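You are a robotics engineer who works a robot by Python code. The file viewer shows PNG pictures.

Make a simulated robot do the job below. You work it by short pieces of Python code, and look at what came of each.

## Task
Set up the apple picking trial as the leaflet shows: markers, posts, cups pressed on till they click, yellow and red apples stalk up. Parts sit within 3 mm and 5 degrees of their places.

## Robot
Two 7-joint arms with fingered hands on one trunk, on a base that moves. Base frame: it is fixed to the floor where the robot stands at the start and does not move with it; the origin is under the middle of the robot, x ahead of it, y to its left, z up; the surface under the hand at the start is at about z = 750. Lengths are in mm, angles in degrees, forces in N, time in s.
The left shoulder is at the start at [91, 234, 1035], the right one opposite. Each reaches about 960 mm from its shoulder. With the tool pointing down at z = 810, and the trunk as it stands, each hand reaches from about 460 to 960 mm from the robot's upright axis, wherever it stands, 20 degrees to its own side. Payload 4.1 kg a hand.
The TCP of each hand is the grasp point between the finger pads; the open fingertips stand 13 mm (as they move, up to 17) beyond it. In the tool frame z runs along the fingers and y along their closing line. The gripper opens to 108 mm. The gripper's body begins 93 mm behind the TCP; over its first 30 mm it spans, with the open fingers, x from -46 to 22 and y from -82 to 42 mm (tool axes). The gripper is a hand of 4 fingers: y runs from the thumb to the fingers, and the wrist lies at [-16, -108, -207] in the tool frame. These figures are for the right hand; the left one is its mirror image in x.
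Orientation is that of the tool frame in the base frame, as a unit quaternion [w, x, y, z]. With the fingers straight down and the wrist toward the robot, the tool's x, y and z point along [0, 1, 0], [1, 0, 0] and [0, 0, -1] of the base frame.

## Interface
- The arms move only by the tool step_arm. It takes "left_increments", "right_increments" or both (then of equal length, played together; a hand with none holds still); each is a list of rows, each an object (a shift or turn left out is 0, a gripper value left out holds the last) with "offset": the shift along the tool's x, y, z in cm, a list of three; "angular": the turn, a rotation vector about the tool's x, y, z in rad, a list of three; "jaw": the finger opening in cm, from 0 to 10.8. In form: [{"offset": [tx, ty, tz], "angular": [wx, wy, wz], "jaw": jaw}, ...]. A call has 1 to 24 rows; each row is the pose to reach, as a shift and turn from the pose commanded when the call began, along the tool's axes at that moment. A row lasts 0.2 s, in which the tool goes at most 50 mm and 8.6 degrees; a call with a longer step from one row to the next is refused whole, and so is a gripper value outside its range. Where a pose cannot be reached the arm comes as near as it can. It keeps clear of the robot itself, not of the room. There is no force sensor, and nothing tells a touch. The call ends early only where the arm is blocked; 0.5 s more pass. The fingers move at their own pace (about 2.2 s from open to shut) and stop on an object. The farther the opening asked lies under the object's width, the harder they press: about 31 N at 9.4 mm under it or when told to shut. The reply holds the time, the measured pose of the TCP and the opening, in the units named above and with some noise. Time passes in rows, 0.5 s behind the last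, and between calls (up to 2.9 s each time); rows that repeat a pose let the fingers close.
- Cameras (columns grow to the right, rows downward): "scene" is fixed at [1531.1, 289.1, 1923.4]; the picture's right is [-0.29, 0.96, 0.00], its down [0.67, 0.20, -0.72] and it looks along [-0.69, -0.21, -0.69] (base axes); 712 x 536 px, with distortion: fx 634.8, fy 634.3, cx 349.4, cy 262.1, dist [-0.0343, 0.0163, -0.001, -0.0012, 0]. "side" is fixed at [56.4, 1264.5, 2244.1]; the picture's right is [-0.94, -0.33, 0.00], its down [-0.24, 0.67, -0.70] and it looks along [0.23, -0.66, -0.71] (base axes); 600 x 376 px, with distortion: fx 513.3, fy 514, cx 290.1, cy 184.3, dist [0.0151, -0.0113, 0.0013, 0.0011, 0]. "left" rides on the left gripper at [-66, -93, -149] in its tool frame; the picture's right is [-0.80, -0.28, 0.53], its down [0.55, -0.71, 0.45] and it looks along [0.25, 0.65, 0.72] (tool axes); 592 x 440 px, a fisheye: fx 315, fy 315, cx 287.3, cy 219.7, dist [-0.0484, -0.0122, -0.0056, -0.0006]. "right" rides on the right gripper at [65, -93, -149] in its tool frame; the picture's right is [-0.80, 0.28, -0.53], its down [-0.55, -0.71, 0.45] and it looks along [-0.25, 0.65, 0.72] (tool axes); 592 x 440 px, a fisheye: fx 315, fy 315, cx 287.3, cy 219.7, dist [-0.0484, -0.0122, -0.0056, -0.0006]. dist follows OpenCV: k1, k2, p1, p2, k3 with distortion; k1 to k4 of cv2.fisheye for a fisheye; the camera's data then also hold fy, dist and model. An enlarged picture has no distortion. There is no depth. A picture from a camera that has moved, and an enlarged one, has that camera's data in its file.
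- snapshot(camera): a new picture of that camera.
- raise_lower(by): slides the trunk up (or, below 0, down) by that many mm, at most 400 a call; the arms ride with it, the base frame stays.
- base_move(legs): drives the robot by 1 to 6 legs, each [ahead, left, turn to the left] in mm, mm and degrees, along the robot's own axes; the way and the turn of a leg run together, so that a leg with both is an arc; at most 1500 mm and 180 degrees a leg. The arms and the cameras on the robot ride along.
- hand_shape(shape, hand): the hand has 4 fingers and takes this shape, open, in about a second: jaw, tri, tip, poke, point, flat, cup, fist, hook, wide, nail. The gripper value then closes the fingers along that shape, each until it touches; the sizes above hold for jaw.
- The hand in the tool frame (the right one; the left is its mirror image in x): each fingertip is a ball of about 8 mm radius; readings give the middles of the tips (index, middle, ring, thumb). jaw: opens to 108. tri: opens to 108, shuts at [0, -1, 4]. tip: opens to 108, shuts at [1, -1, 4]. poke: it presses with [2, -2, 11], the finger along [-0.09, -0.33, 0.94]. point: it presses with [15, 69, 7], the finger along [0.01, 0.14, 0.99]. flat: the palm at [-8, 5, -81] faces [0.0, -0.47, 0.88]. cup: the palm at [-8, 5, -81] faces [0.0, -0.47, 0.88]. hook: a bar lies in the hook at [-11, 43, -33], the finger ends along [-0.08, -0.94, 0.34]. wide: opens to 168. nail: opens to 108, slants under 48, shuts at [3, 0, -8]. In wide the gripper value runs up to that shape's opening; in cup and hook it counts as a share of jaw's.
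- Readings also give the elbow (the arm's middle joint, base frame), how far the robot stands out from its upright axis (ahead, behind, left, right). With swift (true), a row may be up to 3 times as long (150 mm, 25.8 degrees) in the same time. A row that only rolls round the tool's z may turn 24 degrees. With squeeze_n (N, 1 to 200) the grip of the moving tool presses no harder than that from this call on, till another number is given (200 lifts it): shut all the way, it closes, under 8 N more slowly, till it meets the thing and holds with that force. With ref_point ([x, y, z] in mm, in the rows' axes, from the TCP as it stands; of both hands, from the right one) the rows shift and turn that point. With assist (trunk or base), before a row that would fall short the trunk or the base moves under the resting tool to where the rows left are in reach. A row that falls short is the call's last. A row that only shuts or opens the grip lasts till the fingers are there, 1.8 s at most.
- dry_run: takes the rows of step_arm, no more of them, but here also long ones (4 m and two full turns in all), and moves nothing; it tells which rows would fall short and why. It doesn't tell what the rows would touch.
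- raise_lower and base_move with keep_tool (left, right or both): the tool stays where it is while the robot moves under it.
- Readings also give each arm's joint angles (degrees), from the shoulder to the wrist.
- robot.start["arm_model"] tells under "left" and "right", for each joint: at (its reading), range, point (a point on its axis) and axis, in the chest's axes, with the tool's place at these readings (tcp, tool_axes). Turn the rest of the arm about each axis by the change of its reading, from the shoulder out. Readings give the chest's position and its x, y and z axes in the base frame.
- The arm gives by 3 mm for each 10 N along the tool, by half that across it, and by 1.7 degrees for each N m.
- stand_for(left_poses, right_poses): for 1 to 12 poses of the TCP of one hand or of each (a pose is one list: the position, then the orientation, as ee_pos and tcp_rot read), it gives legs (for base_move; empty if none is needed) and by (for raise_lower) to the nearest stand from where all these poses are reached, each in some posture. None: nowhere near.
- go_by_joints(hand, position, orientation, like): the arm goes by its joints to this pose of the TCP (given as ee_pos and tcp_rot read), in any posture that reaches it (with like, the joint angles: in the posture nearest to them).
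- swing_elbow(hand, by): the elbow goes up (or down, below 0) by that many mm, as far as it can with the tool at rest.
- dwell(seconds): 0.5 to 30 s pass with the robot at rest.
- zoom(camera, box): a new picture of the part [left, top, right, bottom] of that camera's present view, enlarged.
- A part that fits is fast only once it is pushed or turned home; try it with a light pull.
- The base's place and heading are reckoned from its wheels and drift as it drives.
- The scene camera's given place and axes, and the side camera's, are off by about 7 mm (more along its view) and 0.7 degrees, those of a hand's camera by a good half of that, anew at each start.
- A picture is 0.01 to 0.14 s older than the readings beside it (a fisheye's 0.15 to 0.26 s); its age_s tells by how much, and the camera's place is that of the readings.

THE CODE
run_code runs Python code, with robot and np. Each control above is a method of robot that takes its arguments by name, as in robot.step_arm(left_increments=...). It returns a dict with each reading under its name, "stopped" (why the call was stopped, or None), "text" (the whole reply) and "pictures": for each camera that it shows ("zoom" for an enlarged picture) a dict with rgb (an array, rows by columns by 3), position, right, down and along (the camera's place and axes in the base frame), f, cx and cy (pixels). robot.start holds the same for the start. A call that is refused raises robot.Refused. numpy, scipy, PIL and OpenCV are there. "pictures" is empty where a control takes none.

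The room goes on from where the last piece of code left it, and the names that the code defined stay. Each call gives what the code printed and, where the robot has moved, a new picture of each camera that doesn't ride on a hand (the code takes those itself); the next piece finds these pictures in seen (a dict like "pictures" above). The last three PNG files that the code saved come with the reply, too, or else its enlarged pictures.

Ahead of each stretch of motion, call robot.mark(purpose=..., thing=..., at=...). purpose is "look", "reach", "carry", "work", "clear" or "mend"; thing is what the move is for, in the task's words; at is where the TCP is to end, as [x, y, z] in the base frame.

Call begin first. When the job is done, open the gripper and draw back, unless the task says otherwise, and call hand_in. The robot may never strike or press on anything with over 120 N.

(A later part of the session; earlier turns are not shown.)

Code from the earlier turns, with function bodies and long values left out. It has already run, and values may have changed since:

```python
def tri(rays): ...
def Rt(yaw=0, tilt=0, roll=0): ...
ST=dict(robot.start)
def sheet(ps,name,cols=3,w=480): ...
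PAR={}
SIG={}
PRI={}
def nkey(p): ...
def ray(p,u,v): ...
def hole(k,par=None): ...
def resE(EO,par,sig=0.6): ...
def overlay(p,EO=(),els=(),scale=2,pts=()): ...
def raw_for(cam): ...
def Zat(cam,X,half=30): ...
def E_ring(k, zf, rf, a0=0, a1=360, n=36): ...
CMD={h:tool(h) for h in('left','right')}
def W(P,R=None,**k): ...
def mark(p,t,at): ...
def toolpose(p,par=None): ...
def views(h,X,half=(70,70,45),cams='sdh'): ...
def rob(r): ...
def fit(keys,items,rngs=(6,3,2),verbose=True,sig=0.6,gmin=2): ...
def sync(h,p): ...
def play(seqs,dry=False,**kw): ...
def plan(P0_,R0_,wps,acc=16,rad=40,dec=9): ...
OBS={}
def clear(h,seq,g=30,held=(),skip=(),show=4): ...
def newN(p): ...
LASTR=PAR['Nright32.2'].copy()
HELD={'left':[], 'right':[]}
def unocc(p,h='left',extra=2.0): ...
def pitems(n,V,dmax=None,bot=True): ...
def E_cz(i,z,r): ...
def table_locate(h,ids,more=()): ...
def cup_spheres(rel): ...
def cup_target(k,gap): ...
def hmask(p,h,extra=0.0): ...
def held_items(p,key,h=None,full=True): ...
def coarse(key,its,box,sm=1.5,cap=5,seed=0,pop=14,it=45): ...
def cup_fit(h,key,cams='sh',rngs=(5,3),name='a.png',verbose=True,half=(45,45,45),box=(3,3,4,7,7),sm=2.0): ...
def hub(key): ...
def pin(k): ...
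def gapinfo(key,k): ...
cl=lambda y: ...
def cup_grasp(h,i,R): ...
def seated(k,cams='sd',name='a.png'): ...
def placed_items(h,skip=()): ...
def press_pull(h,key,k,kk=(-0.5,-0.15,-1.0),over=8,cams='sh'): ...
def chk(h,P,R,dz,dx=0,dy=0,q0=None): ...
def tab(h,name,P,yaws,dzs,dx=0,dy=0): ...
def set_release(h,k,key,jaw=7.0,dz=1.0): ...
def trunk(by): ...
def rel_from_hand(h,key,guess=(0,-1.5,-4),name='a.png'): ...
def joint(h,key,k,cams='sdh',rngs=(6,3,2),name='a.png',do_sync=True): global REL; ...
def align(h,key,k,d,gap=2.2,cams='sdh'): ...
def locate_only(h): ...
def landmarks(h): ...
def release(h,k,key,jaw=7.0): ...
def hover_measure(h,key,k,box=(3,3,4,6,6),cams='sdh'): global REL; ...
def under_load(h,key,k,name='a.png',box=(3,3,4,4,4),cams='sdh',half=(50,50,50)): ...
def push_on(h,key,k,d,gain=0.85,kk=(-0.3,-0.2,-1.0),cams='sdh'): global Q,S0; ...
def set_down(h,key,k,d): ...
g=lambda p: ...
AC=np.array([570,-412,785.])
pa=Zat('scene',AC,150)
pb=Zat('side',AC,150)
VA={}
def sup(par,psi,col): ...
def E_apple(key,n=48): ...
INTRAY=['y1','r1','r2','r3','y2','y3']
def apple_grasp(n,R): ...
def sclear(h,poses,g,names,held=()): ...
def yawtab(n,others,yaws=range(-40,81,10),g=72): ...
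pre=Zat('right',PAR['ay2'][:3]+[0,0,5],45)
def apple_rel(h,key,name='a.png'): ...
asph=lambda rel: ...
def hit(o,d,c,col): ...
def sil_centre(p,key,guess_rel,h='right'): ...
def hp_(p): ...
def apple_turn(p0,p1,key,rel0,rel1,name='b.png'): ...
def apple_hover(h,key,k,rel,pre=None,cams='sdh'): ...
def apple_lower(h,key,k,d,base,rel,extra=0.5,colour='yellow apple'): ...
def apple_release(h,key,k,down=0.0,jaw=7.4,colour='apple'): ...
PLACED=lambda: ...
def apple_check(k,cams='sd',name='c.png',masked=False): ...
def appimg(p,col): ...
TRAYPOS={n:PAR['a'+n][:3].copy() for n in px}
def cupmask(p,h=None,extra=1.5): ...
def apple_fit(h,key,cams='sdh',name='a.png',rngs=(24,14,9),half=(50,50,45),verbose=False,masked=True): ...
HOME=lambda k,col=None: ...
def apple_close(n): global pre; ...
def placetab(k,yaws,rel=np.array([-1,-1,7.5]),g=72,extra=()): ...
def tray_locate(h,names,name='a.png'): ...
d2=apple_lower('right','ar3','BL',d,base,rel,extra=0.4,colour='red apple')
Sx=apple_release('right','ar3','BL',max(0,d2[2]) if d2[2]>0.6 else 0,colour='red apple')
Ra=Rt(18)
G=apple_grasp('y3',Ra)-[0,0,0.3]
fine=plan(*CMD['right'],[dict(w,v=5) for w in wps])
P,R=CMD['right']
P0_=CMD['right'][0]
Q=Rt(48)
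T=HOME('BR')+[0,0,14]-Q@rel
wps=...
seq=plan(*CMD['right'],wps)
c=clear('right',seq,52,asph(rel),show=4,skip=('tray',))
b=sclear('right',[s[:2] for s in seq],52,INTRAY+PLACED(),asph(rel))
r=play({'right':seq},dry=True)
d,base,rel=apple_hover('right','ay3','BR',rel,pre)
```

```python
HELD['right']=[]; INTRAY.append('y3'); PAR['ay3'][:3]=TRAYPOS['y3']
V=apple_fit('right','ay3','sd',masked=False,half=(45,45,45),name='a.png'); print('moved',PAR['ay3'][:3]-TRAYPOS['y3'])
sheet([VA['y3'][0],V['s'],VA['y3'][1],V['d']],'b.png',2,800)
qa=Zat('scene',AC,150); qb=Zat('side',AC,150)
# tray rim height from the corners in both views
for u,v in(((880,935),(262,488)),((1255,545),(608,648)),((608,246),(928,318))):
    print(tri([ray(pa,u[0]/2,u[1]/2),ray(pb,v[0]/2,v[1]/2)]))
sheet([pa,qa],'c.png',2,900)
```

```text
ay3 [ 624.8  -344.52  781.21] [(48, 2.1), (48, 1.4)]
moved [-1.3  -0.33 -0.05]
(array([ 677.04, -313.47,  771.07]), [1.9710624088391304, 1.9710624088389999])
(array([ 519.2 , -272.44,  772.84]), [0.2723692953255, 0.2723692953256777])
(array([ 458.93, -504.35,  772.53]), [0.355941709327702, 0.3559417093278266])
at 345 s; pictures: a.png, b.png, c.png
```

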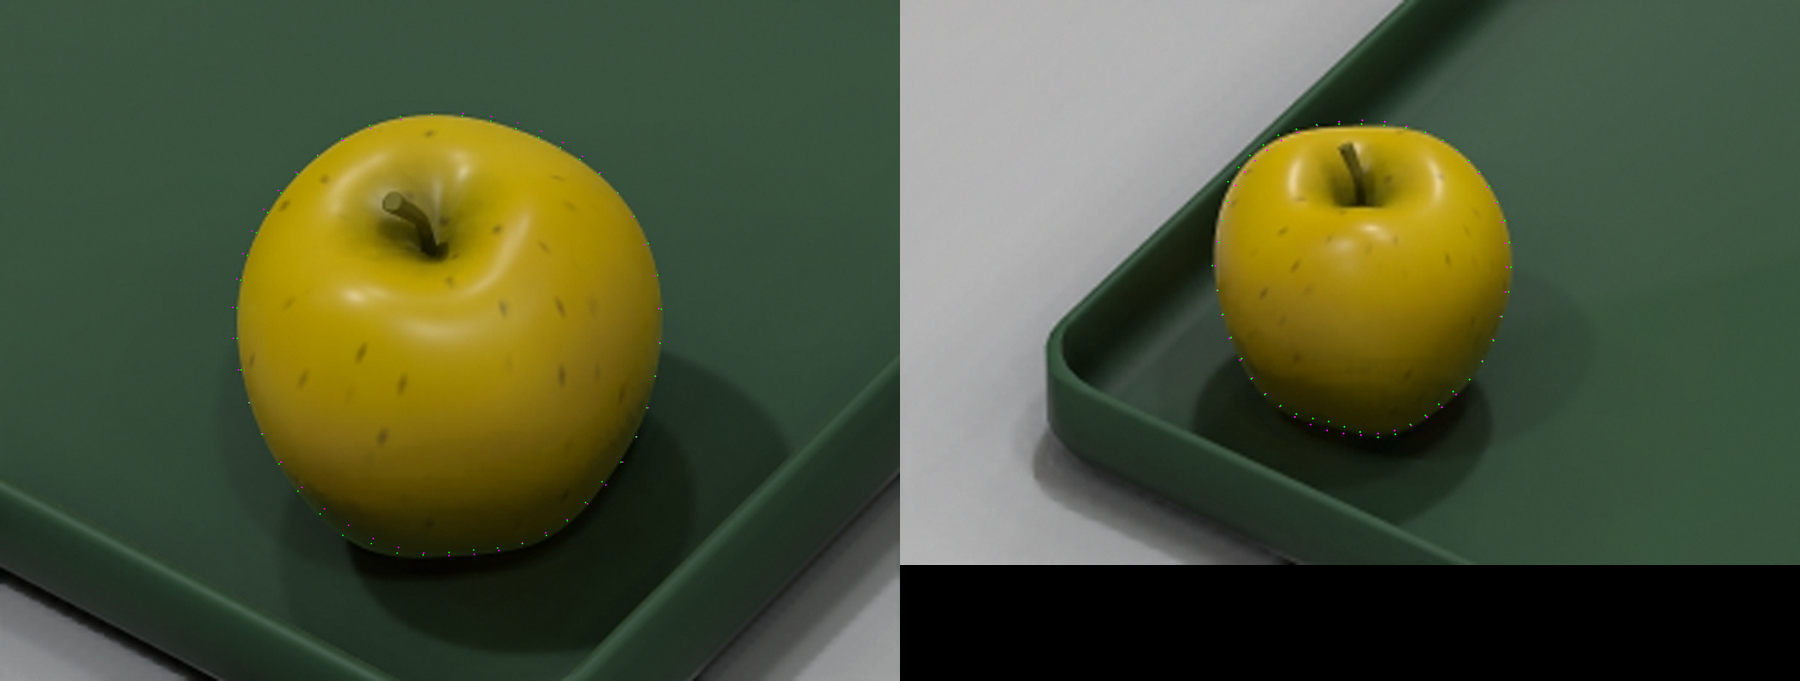

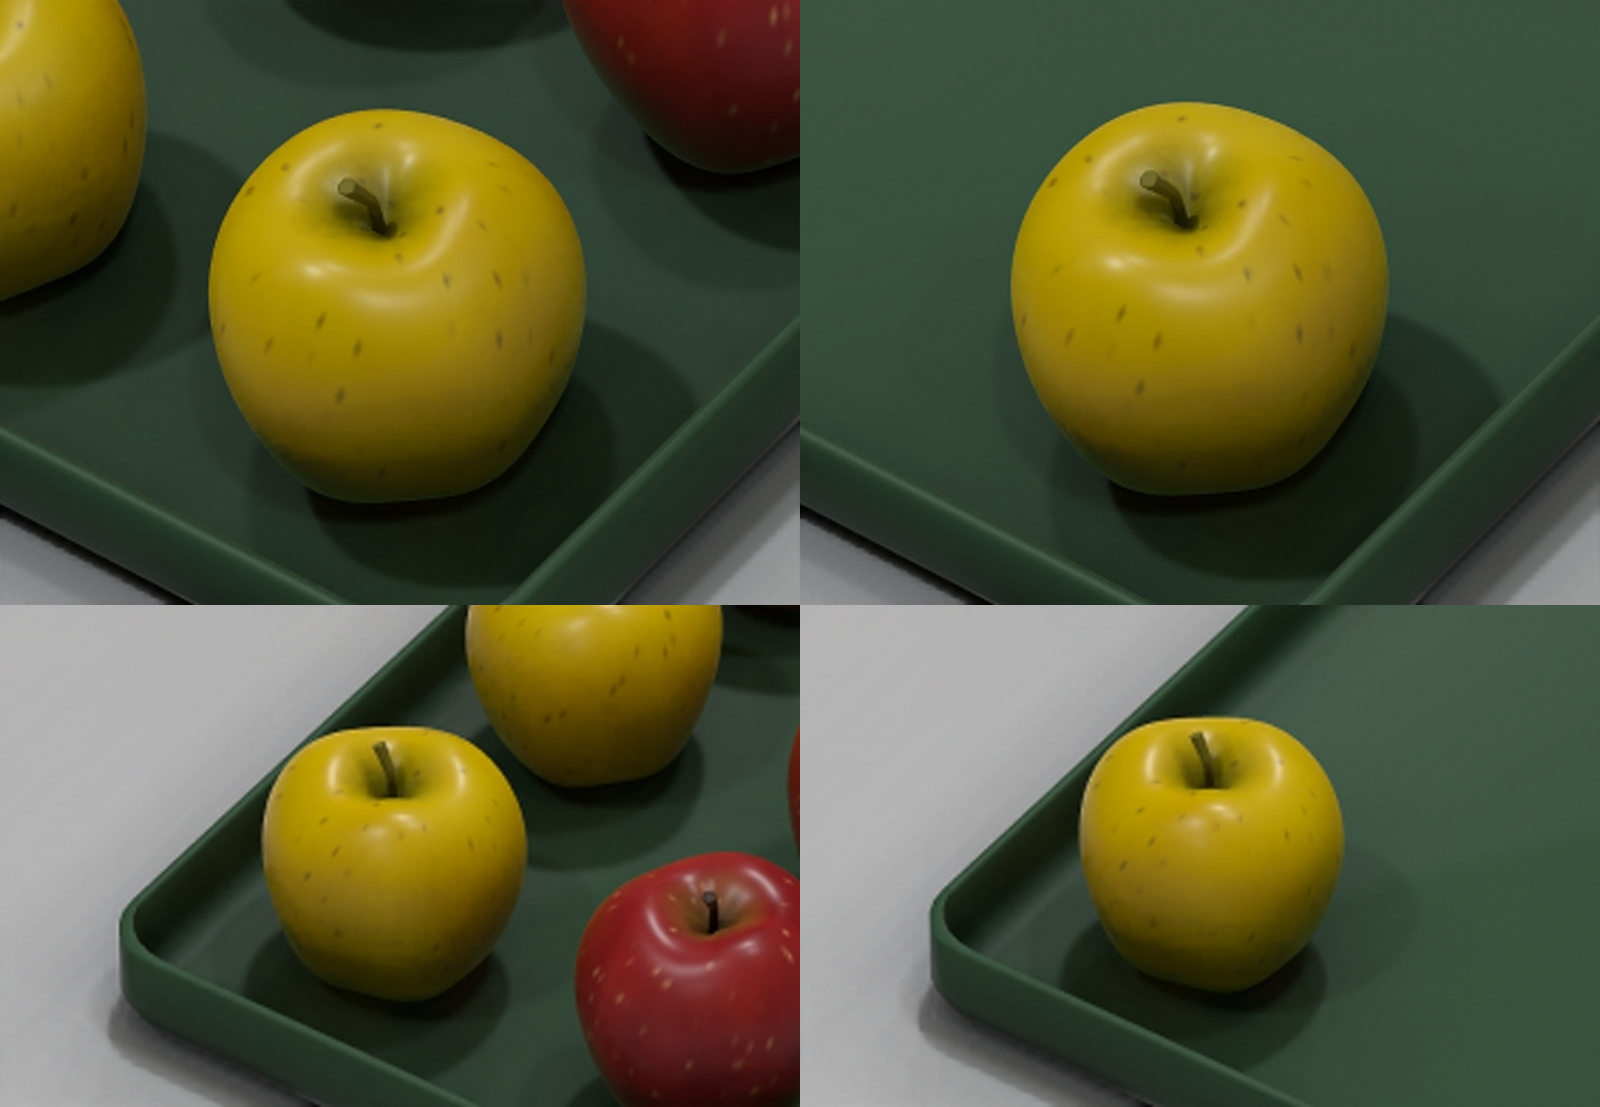

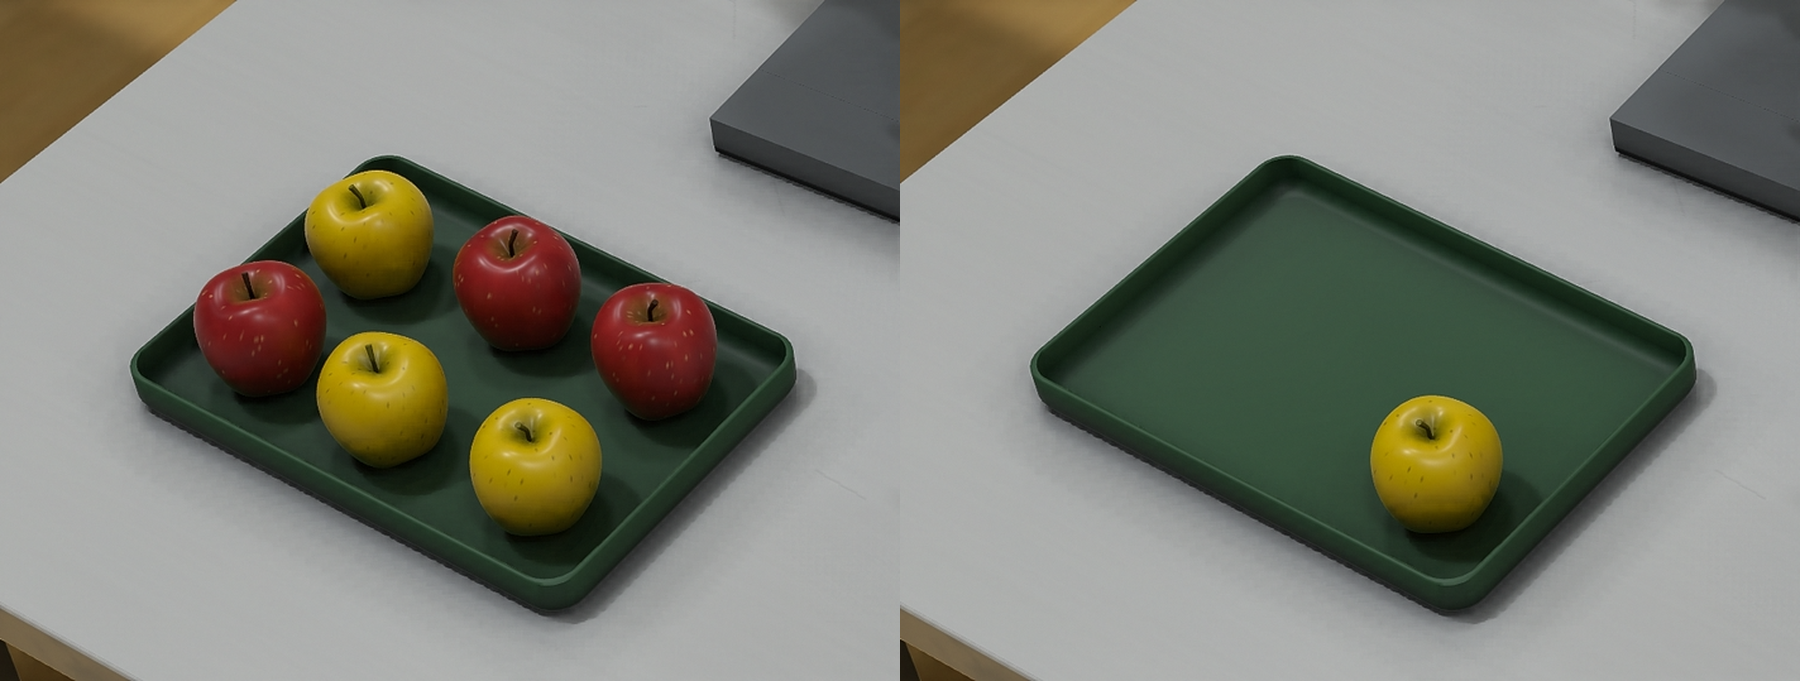

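```python
TRAYPOS['y3']=PAR['ay3'][:3].copy()
OBS['tray']=[(x,y,r_,773) for x,y,r_,z in OBS['tray']]
Ra=Rt(18); G=apple_grasp('y3',Ra)+[0,0,1.5]; print(G); P,Q=CMD['right']
wps=[W(P+[110,-25,10],Rt(38),r=50,jaw=7.2),W(G+[-25,5,110],Ra,r=35,jaw=7.2),W(G+[0,0,40],Ra,v=35,r=15,jaw=7.2),W(G+[0,0,14],Ra,v=25,r=8,jaw=7.2),W(G,Ra,v=18,jaw=7.2)]
seq=plan(*CMD['right'],wps); c=clear('right',seq,72,show=4); fine=plan(*CMD['right'],[dict(w,v=5) for w in wps]); print(sclear('right',[s[:2] for s in fine],72,['y3']),sclear('right',[s[:2] for s in fine],72,PLACED())); r=play({'right':seq},dry=True)
assert c>2 and 'every row is in reach' in r['text']
mark('mend','yellow apple',G); LASTR[:]=[-2.5,-1.0,0,0.06,-0.2,0]; play({'right':seq+[seq[-1]]})
tray_locate('right',['y3'],name='b.png')
P,R=CMD['right']; rel0=R.T@(PAR['ay3'][:3]-P); print('apple in tool',rel0,ST['right_fingertips'])
assert np.abs(rel0[:2]).max()<4.5
pre=Zat('right',PAR['ay3'][:3],45)
play({'right':[(P,R,0)]*3},squeeze_n=12); print(ST['right_fingertips']); INTRAY.remove('y3')
V=views('right',PAR['ay3'][:3],(55,55,45)); sheet([V[k] for k in V],'a.png',3,630)
```

```text
[ 625.98 -343.3   788.71]
14 rows, clearance [('tray', (3.7, 5)), ('BR', (27.4, 15)), ('BM', (76.8, 0)), ('FR', (90.9, 15))]
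(4.0, 'y3', 15) (49.6, 'y1', 0)
14 rows; ['every row is in reach']
t=349.1 right n=15 at [ 628.4 -343.4  789. ] err [ 2.42 -0.1   0.29] [-0.21  0.29 -0.02] grip 69.9 q [ 48  26 -50  47  51 -37   8]
Nright349.1 [-2.05 -0.54 -1.68  0.06 -0.2  -0.  ] +- [0.49 0.14 0.78 0.05 0.05 0.05]
n 29 median |res| px 1.29 share>1px 0.55
true-cmd [ 0.42  0.22 -0.11] [ 0.06 -0.14  0.03]
apple in tool [-0.88 -1.99  7.39] [[8.7, 42.3, 4.1], [-10.1, 43.7, 4.4], [-27.3, -7.7, -60.2], [-4.3, -44.2, 3.2]]
t=351.2 right n=3 at [ 628.6 -343.1  789. ] err [ 2.2  -0.02  0.4 ] [-0.18  0.37  0.04] grip 45.8 q [ 48  26 -50  47  51 -37   8]
[[9.4, 30.2, 5.4], [-10.5, 31.5, 4.4], [-27.0, -5.7, -68.3], [-3.1, -32.1, 3.3]]
at 351 s; pictures: scene, side, b.png, a.png
```

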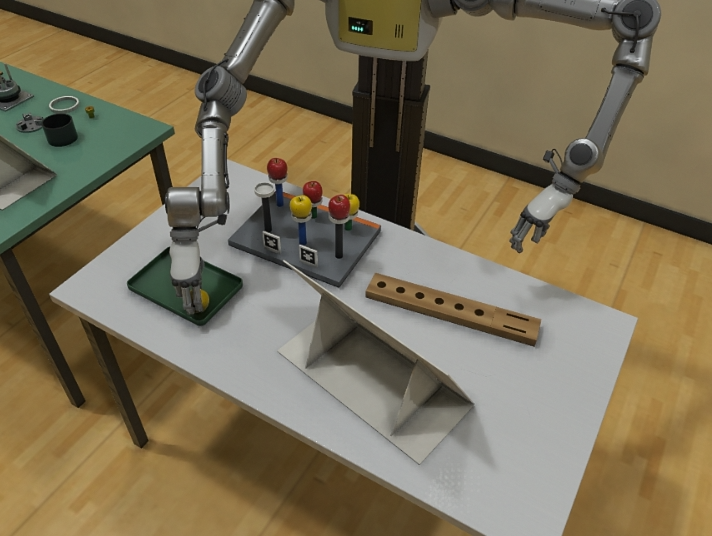

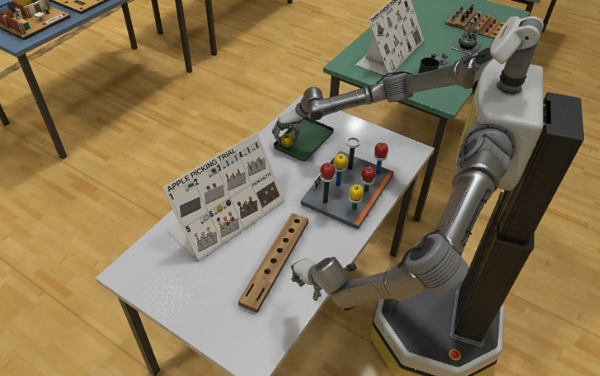

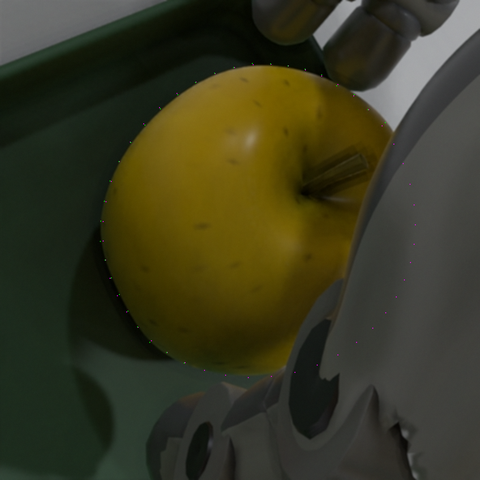

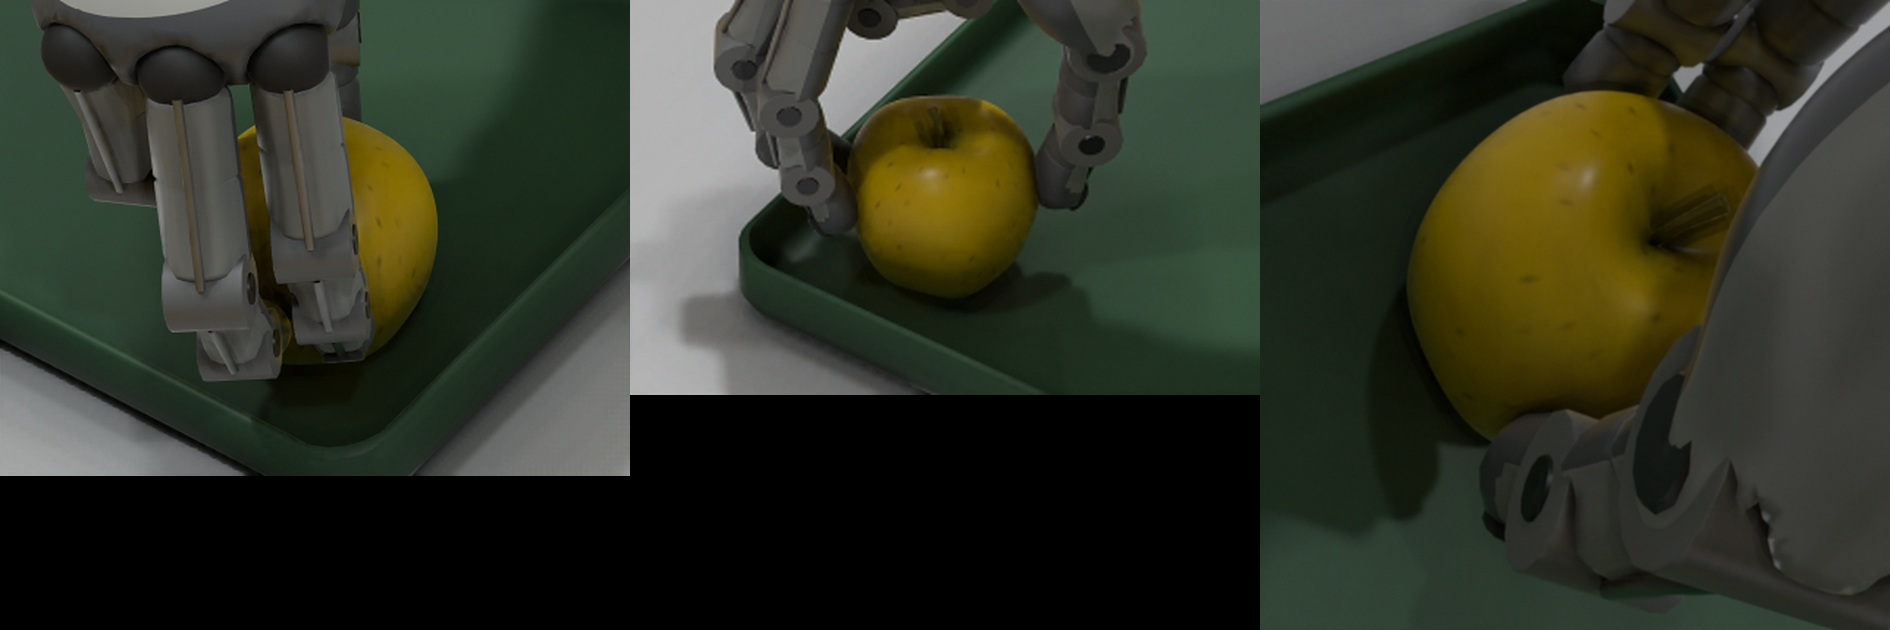

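```python
p=Zat('right',PAR['ay3'][:3],45); newN(p); PAR[nkey(p)]=LASTR.copy()
c,Pt,R_=sil_centre(p,'ay3',rel0); c0,Pq,Rq=sil_centre(pre,'ay3',rel0); rel=rel0+R_.T@(c-Pt)-Rq.T@(c0-Pq); print(rel); P0_=CMD['right'][0]
Q=Rt(48); T=HOME('BR')+[0,0,14.5]-Q@rel
wps=[W(P0_+[0,0,70],v=25,r=25),W([450,-312,974],Rt(38),r=50),W([T[0]+20,T[1]-5,981],Q,r=20,v=40),W(T+[0,0,8],Q,r=6,v=20),W(T,Q,v=15)]
seq=plan(*CMD['right'],wps); c=clear('right',seq,52,asph(rel),show=4,skip=('tray',)); r=play({'right':seq},dry=True)
assert c>0.3 and 'every row is in reach' in r['text']
mark('carry','yellow apple',T); LASTR[:]=[-2.9,-0.6,0.7,0.1,-0.17,0.0]
play({'right':seq+[seq[-1]]})
assert ST['right_grip_width']>35
d,base,rel=apple_hover('right','ay3','BR',rel,pre)
```

```text
[-0.52 -0.83  6.87]
15 rows, clearance [('BR', (1.0, 25)), ('BM', (82.0, 0)), ('FR', (86.1, 24)), ('sR', (110.0, 25))]
15 rows; ['every row is in reach']
t=355.6 right n=16 at [ 327.7 -276.5  956.5] err [ 3.2   0.91 -2.06] [0.06 0.47 0.06] grip 45.6 q [ 25  60 -46 132  46 -59  21]
Nright355.6 [-5.27  1.96  4.2   0.08 -0.19  0.03] +- [0.74 0.24 1.79 0.11 0.11 0.08]
n 22 median |res| px 0.78 share>1px 0.45
true-cmd [-3.    1.37  2.04] [0.21 0.2  0.09]
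pred [ 321.31 -276.98  953.74]
ay3 [ 324.83 -276.03  949.63] [(20, 5.7), (34, 2.4), (26, 3.3)]
apple-home [ 0.49  2.35 12.44] rel [-2.52  2.23 10.97] [[10.3, 29.5, 4.2], [-8.3, 30.8, 3.9], [-27.3, -4.5, -71.5], [-3.1, -32.1, 3.3]]
spots 12 of 19 turn in tool deg [-0.21 -0.85  0.68] axis lean deg [-0.47  0.33] shift in hand [ 0.41  0.99 -0.4 ]
base offset [0.72 2.19]
at 356 s; pictures: scene, side, a.png, b.png
```

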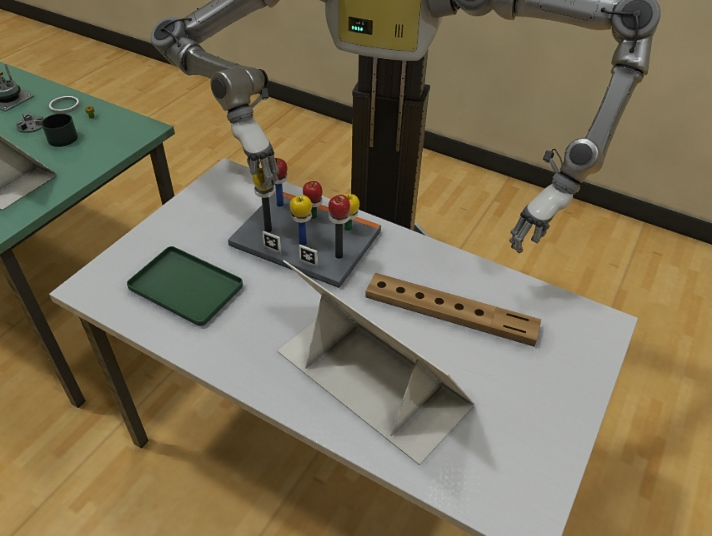

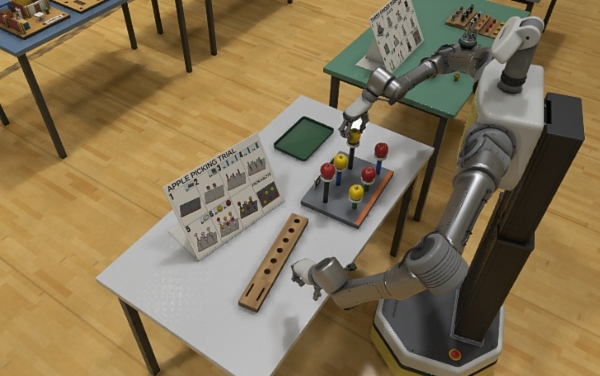

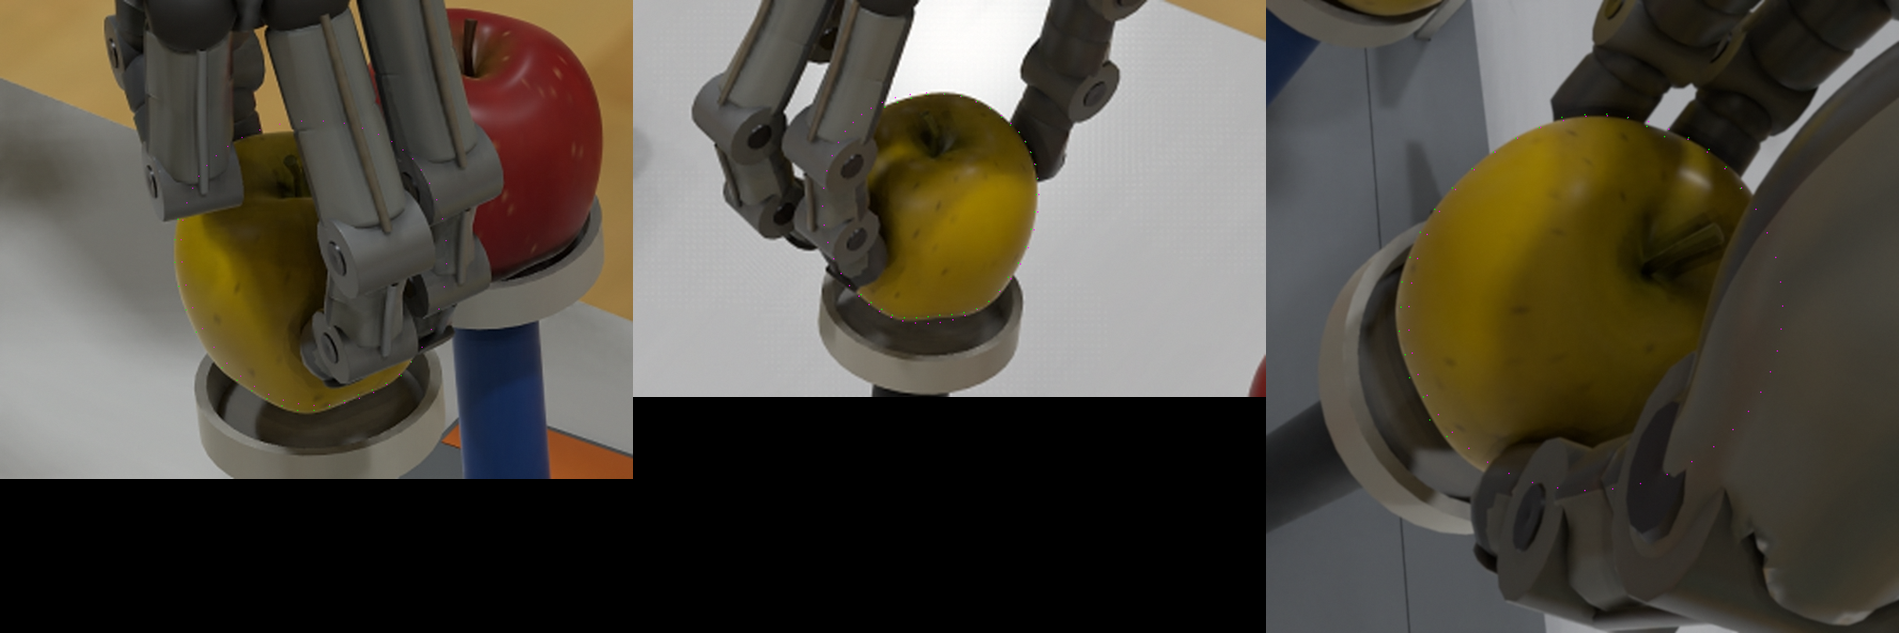

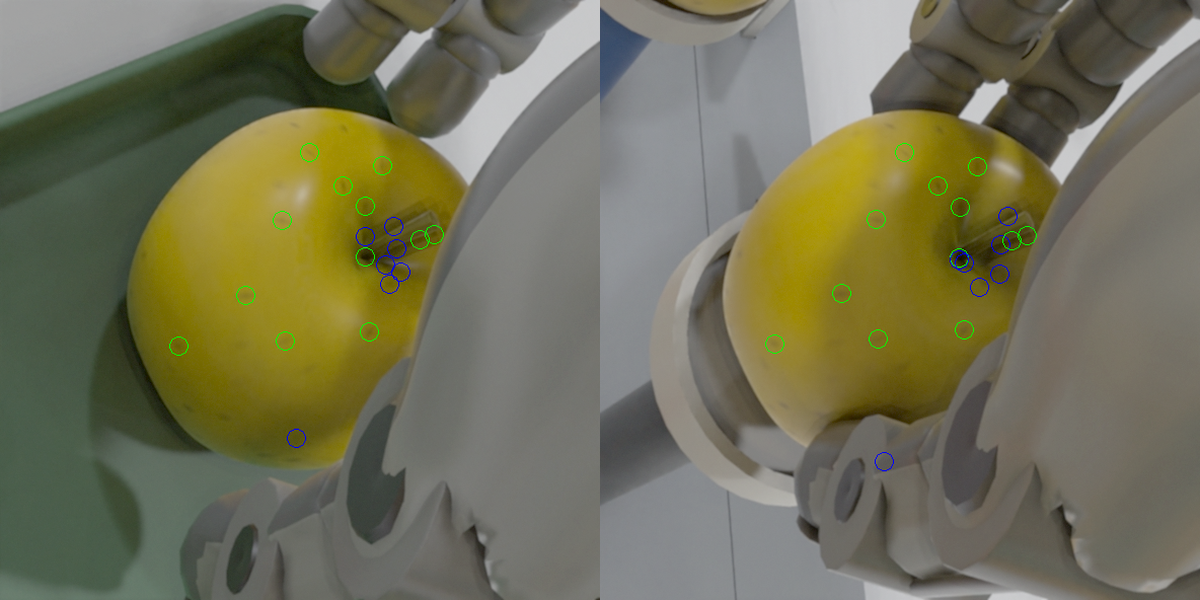

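```python
h='right'; key='ay3'; p=raw_for(h); nk=nkey(p); PAR[nk]=np.array([-2.9,-0.6,0.7,0.1,-0.17,0.0]); PRI[nk]=PAR[nk].copy(); SIG[nk]=np.array([1,1,1,.08,.08,.08])
Pt,R_=toolpose(p); CMD[h]=(Pt,R_); rel=np.array([-0.52,-0.83,6.87]); PAR[key][:3]=Pt+R_@rel; print('pred',PAR[key][:3]-HOME('BR')); PRI[key]=PAR[key].copy()
V=apple_fit(h,key,'sd',name='b.png'); print('fixed cams only',PAR[key][:3]-HOME('BR'))
V=views(h,PAR[key][:3],(50,50,45)); W_={k:appimg(q,'y') for k,q in V.items()}
m=unocc(V['h'],h,1.5); its=[(a[0],a[1],a[2],m) for a in landmarks(h)]+[(q,E_apple(key),-1,cupmask(q,h)) for q in W_.values()]
EO=fit([key,nk],its,(14,9,6),gmin=2,sig=1.5); print([(len(m['idx']),float(np.median(np.abs(resE([m],PAR,1))).round(1))) for m in EO if len(m['idx'])])
LASTR[:]=PAR[nk]; sync(h,p); Pt,R_=CMD[h]; d=PAR[key][:3]-HOME('BR'); rel=R_.T@(PAR[key][:3]-Pt); print('apple-home',d,'rel',rel)
for m in EO: m['p']=m['p'].get('orig',m['p'])
sheet([overlay(V[k],EO,els=[E_cup_ for E_cup_ in [E_ring('u1',lambda par:0,lambda par:par['cupd'][0])]]) for k in V],'a.png',3,630)
```

```text
pred [-0.66 -1.16 13.04]
ay3 [ 325.45 -277.38  949.  ] [(21, 0.9), (33, 1.4)]
fixed cams only [ 1.11  0.99 11.8 ]
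ay3 [ 325.28 -277.87  948.74   -0.     -0.  ] +- [0.1  0.13 0.14 0.01 0.01]
Nright355.6 [-2.56  0.35  1.38  0.05 -0.19 -0.01] +- [0.23 0.1  0.52 0.07 0.08 0.06]
n 122 median |res| px 0.99 share>1px 0.5
[(12, 0.4), (14, 0.3), (13, 0.2), (5, 3.6), (20, 2.3), (33, 1.5), (25, 2.4)]
true-cmd [0.34 0.95 0.68] [-0.05 -0.02 -0.01]
apple-home [ 0.94  0.51 11.54] rel [-0.98  0.55  9.05]
at 356 s; pictures: b.png, a.png
```

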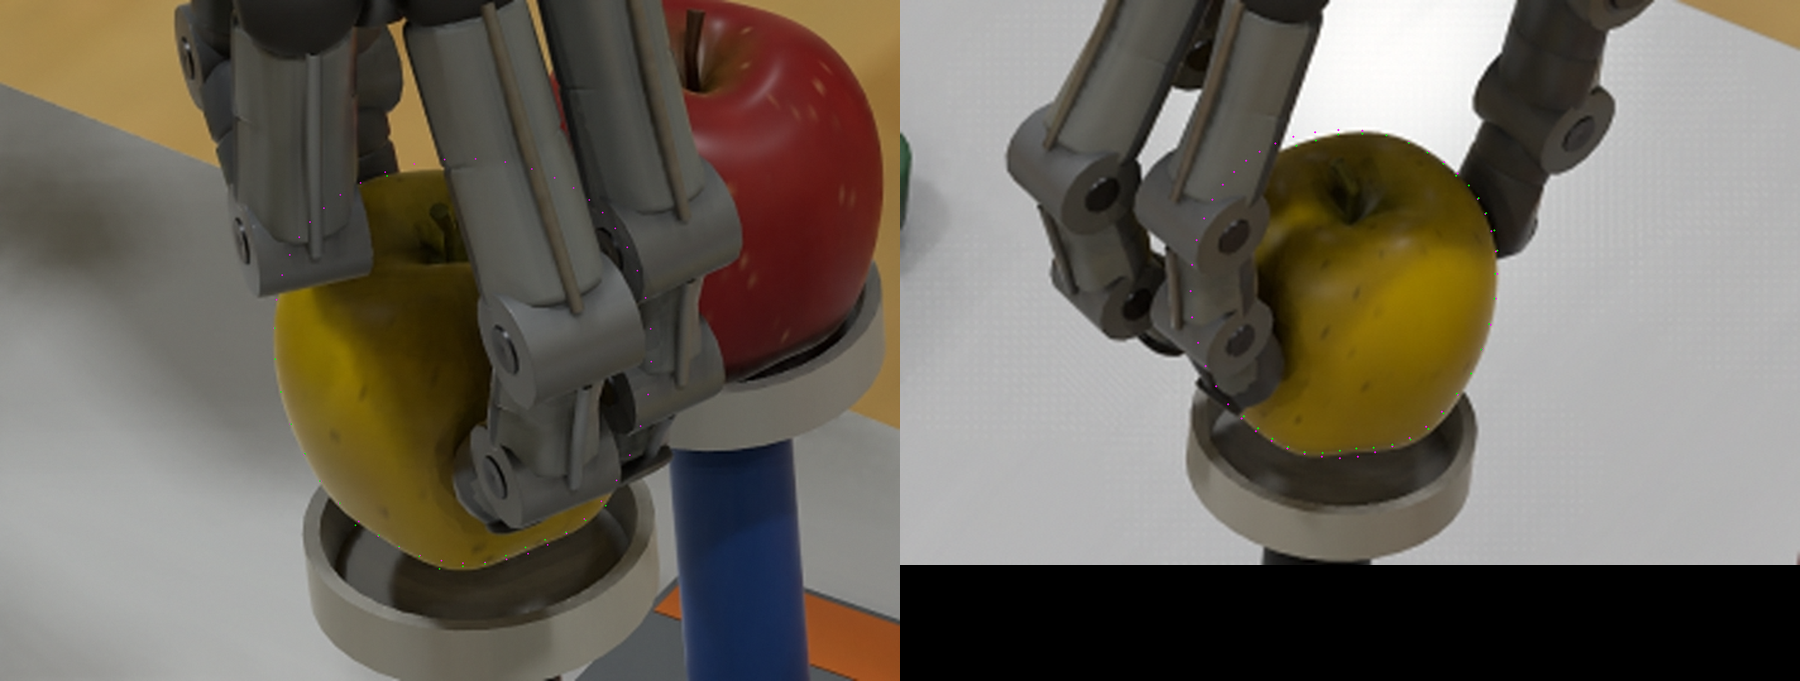

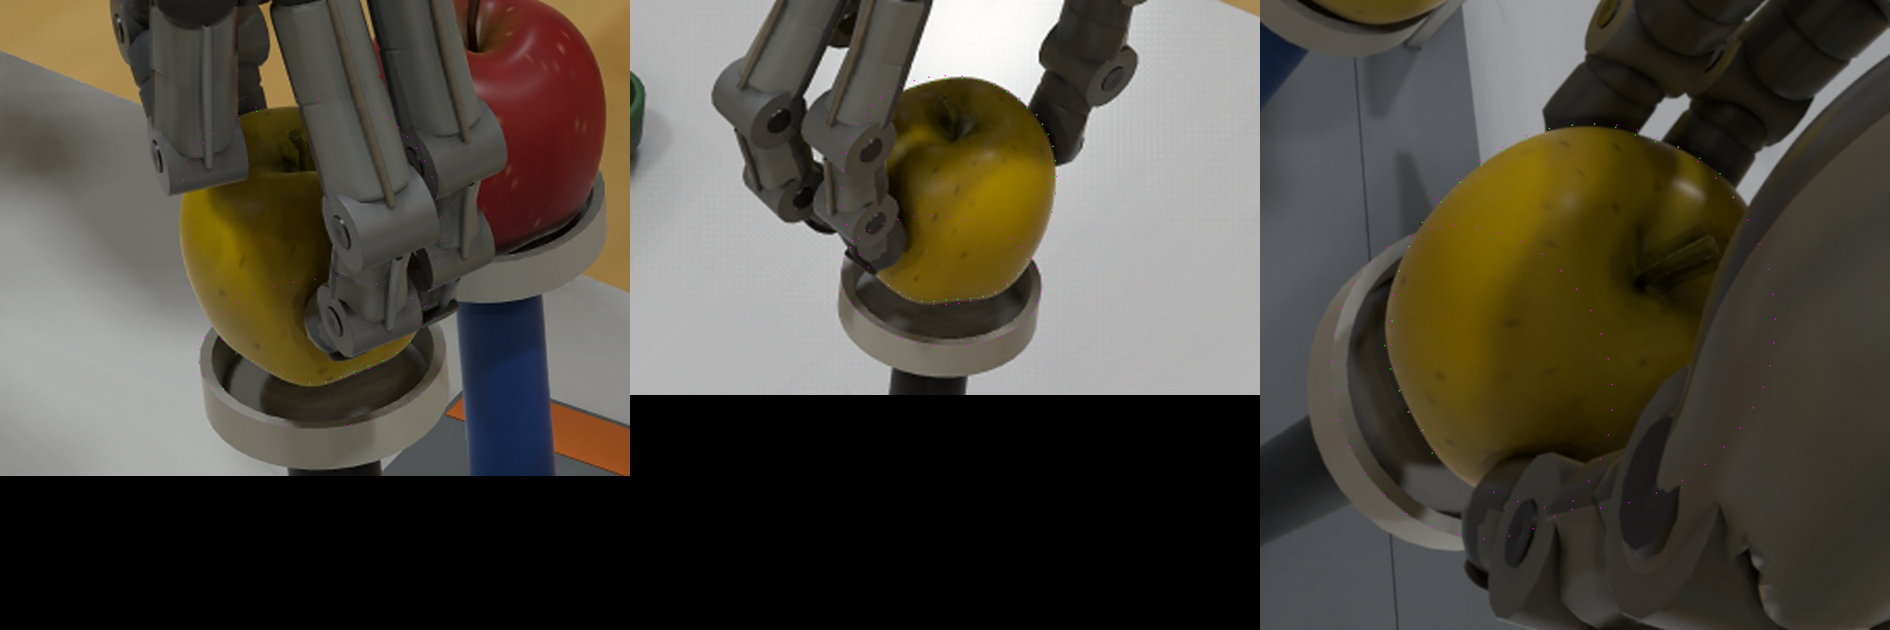

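```python
base=d[:2]-28*np.radians([-0.47,0.33])
d2=apple_lower('right','ay3','BR',d,base,rel,extra=0.6,colour='yellow apple')
apple_fit('right','ay3','sd',name='b.png'); d3=PAR['ay3'][:3]-HOME('BR'); print(d3)
assert np.hypot(*d3[:2])<1.8 and d3[2]<1.5
Sx=apple_release('right','ay3','BR',max(0,d3[2]) if d3[2]>0.6 else 0,colour='yellow apple')
apple_check('BR',masked=True)
```

```text
t=357.1 right n=5 at [ 326.1 -276.   945.8] err [2.77 2.12 0.15] [-0.13  0.27  0.01] grip 45.4 q [ 24  59 -47 131  45 -58  20]
Nright357.1 [-4.76 -0.32  6.97  0.08 -0.16  0.04] +- [0.54 0.26 1.24 0.06 0.06 0.06]
n 11 median |res| px 0.17 share>1px 0.27
true-cmd [-2.85 -0.01  6.85]
ay3 [ 324.25 -277.12  937.53] [(11, 0.8), (23, 1.4), (25, 3.4)]
apple-home [-0.09  1.25  0.33] rel [-2.21  3.24 14.97]
ay3 [ 323.97 -277.24  937.22] [(10, 1.0), (22, 1.6)]
[-0.37  1.13  0.02]
t=358.7 right n=1 at [ 326.3 -275.9  944.3] err [ 2.97  2.22 -1.35] [-0.13  0.27  0.01] grip 75.9 q [ 24  59 -47 131  45 -58  20]
ay3 [ 324.61 -277.34  936.82] [(9, 1.3), (27, 1.8)]
BR apple-cup [ 0.27  1.03 17.72] apple-hole [-0.09  1.4 ]
at 359 s; pictures: scene, side, a.png, b.png, c.png
```

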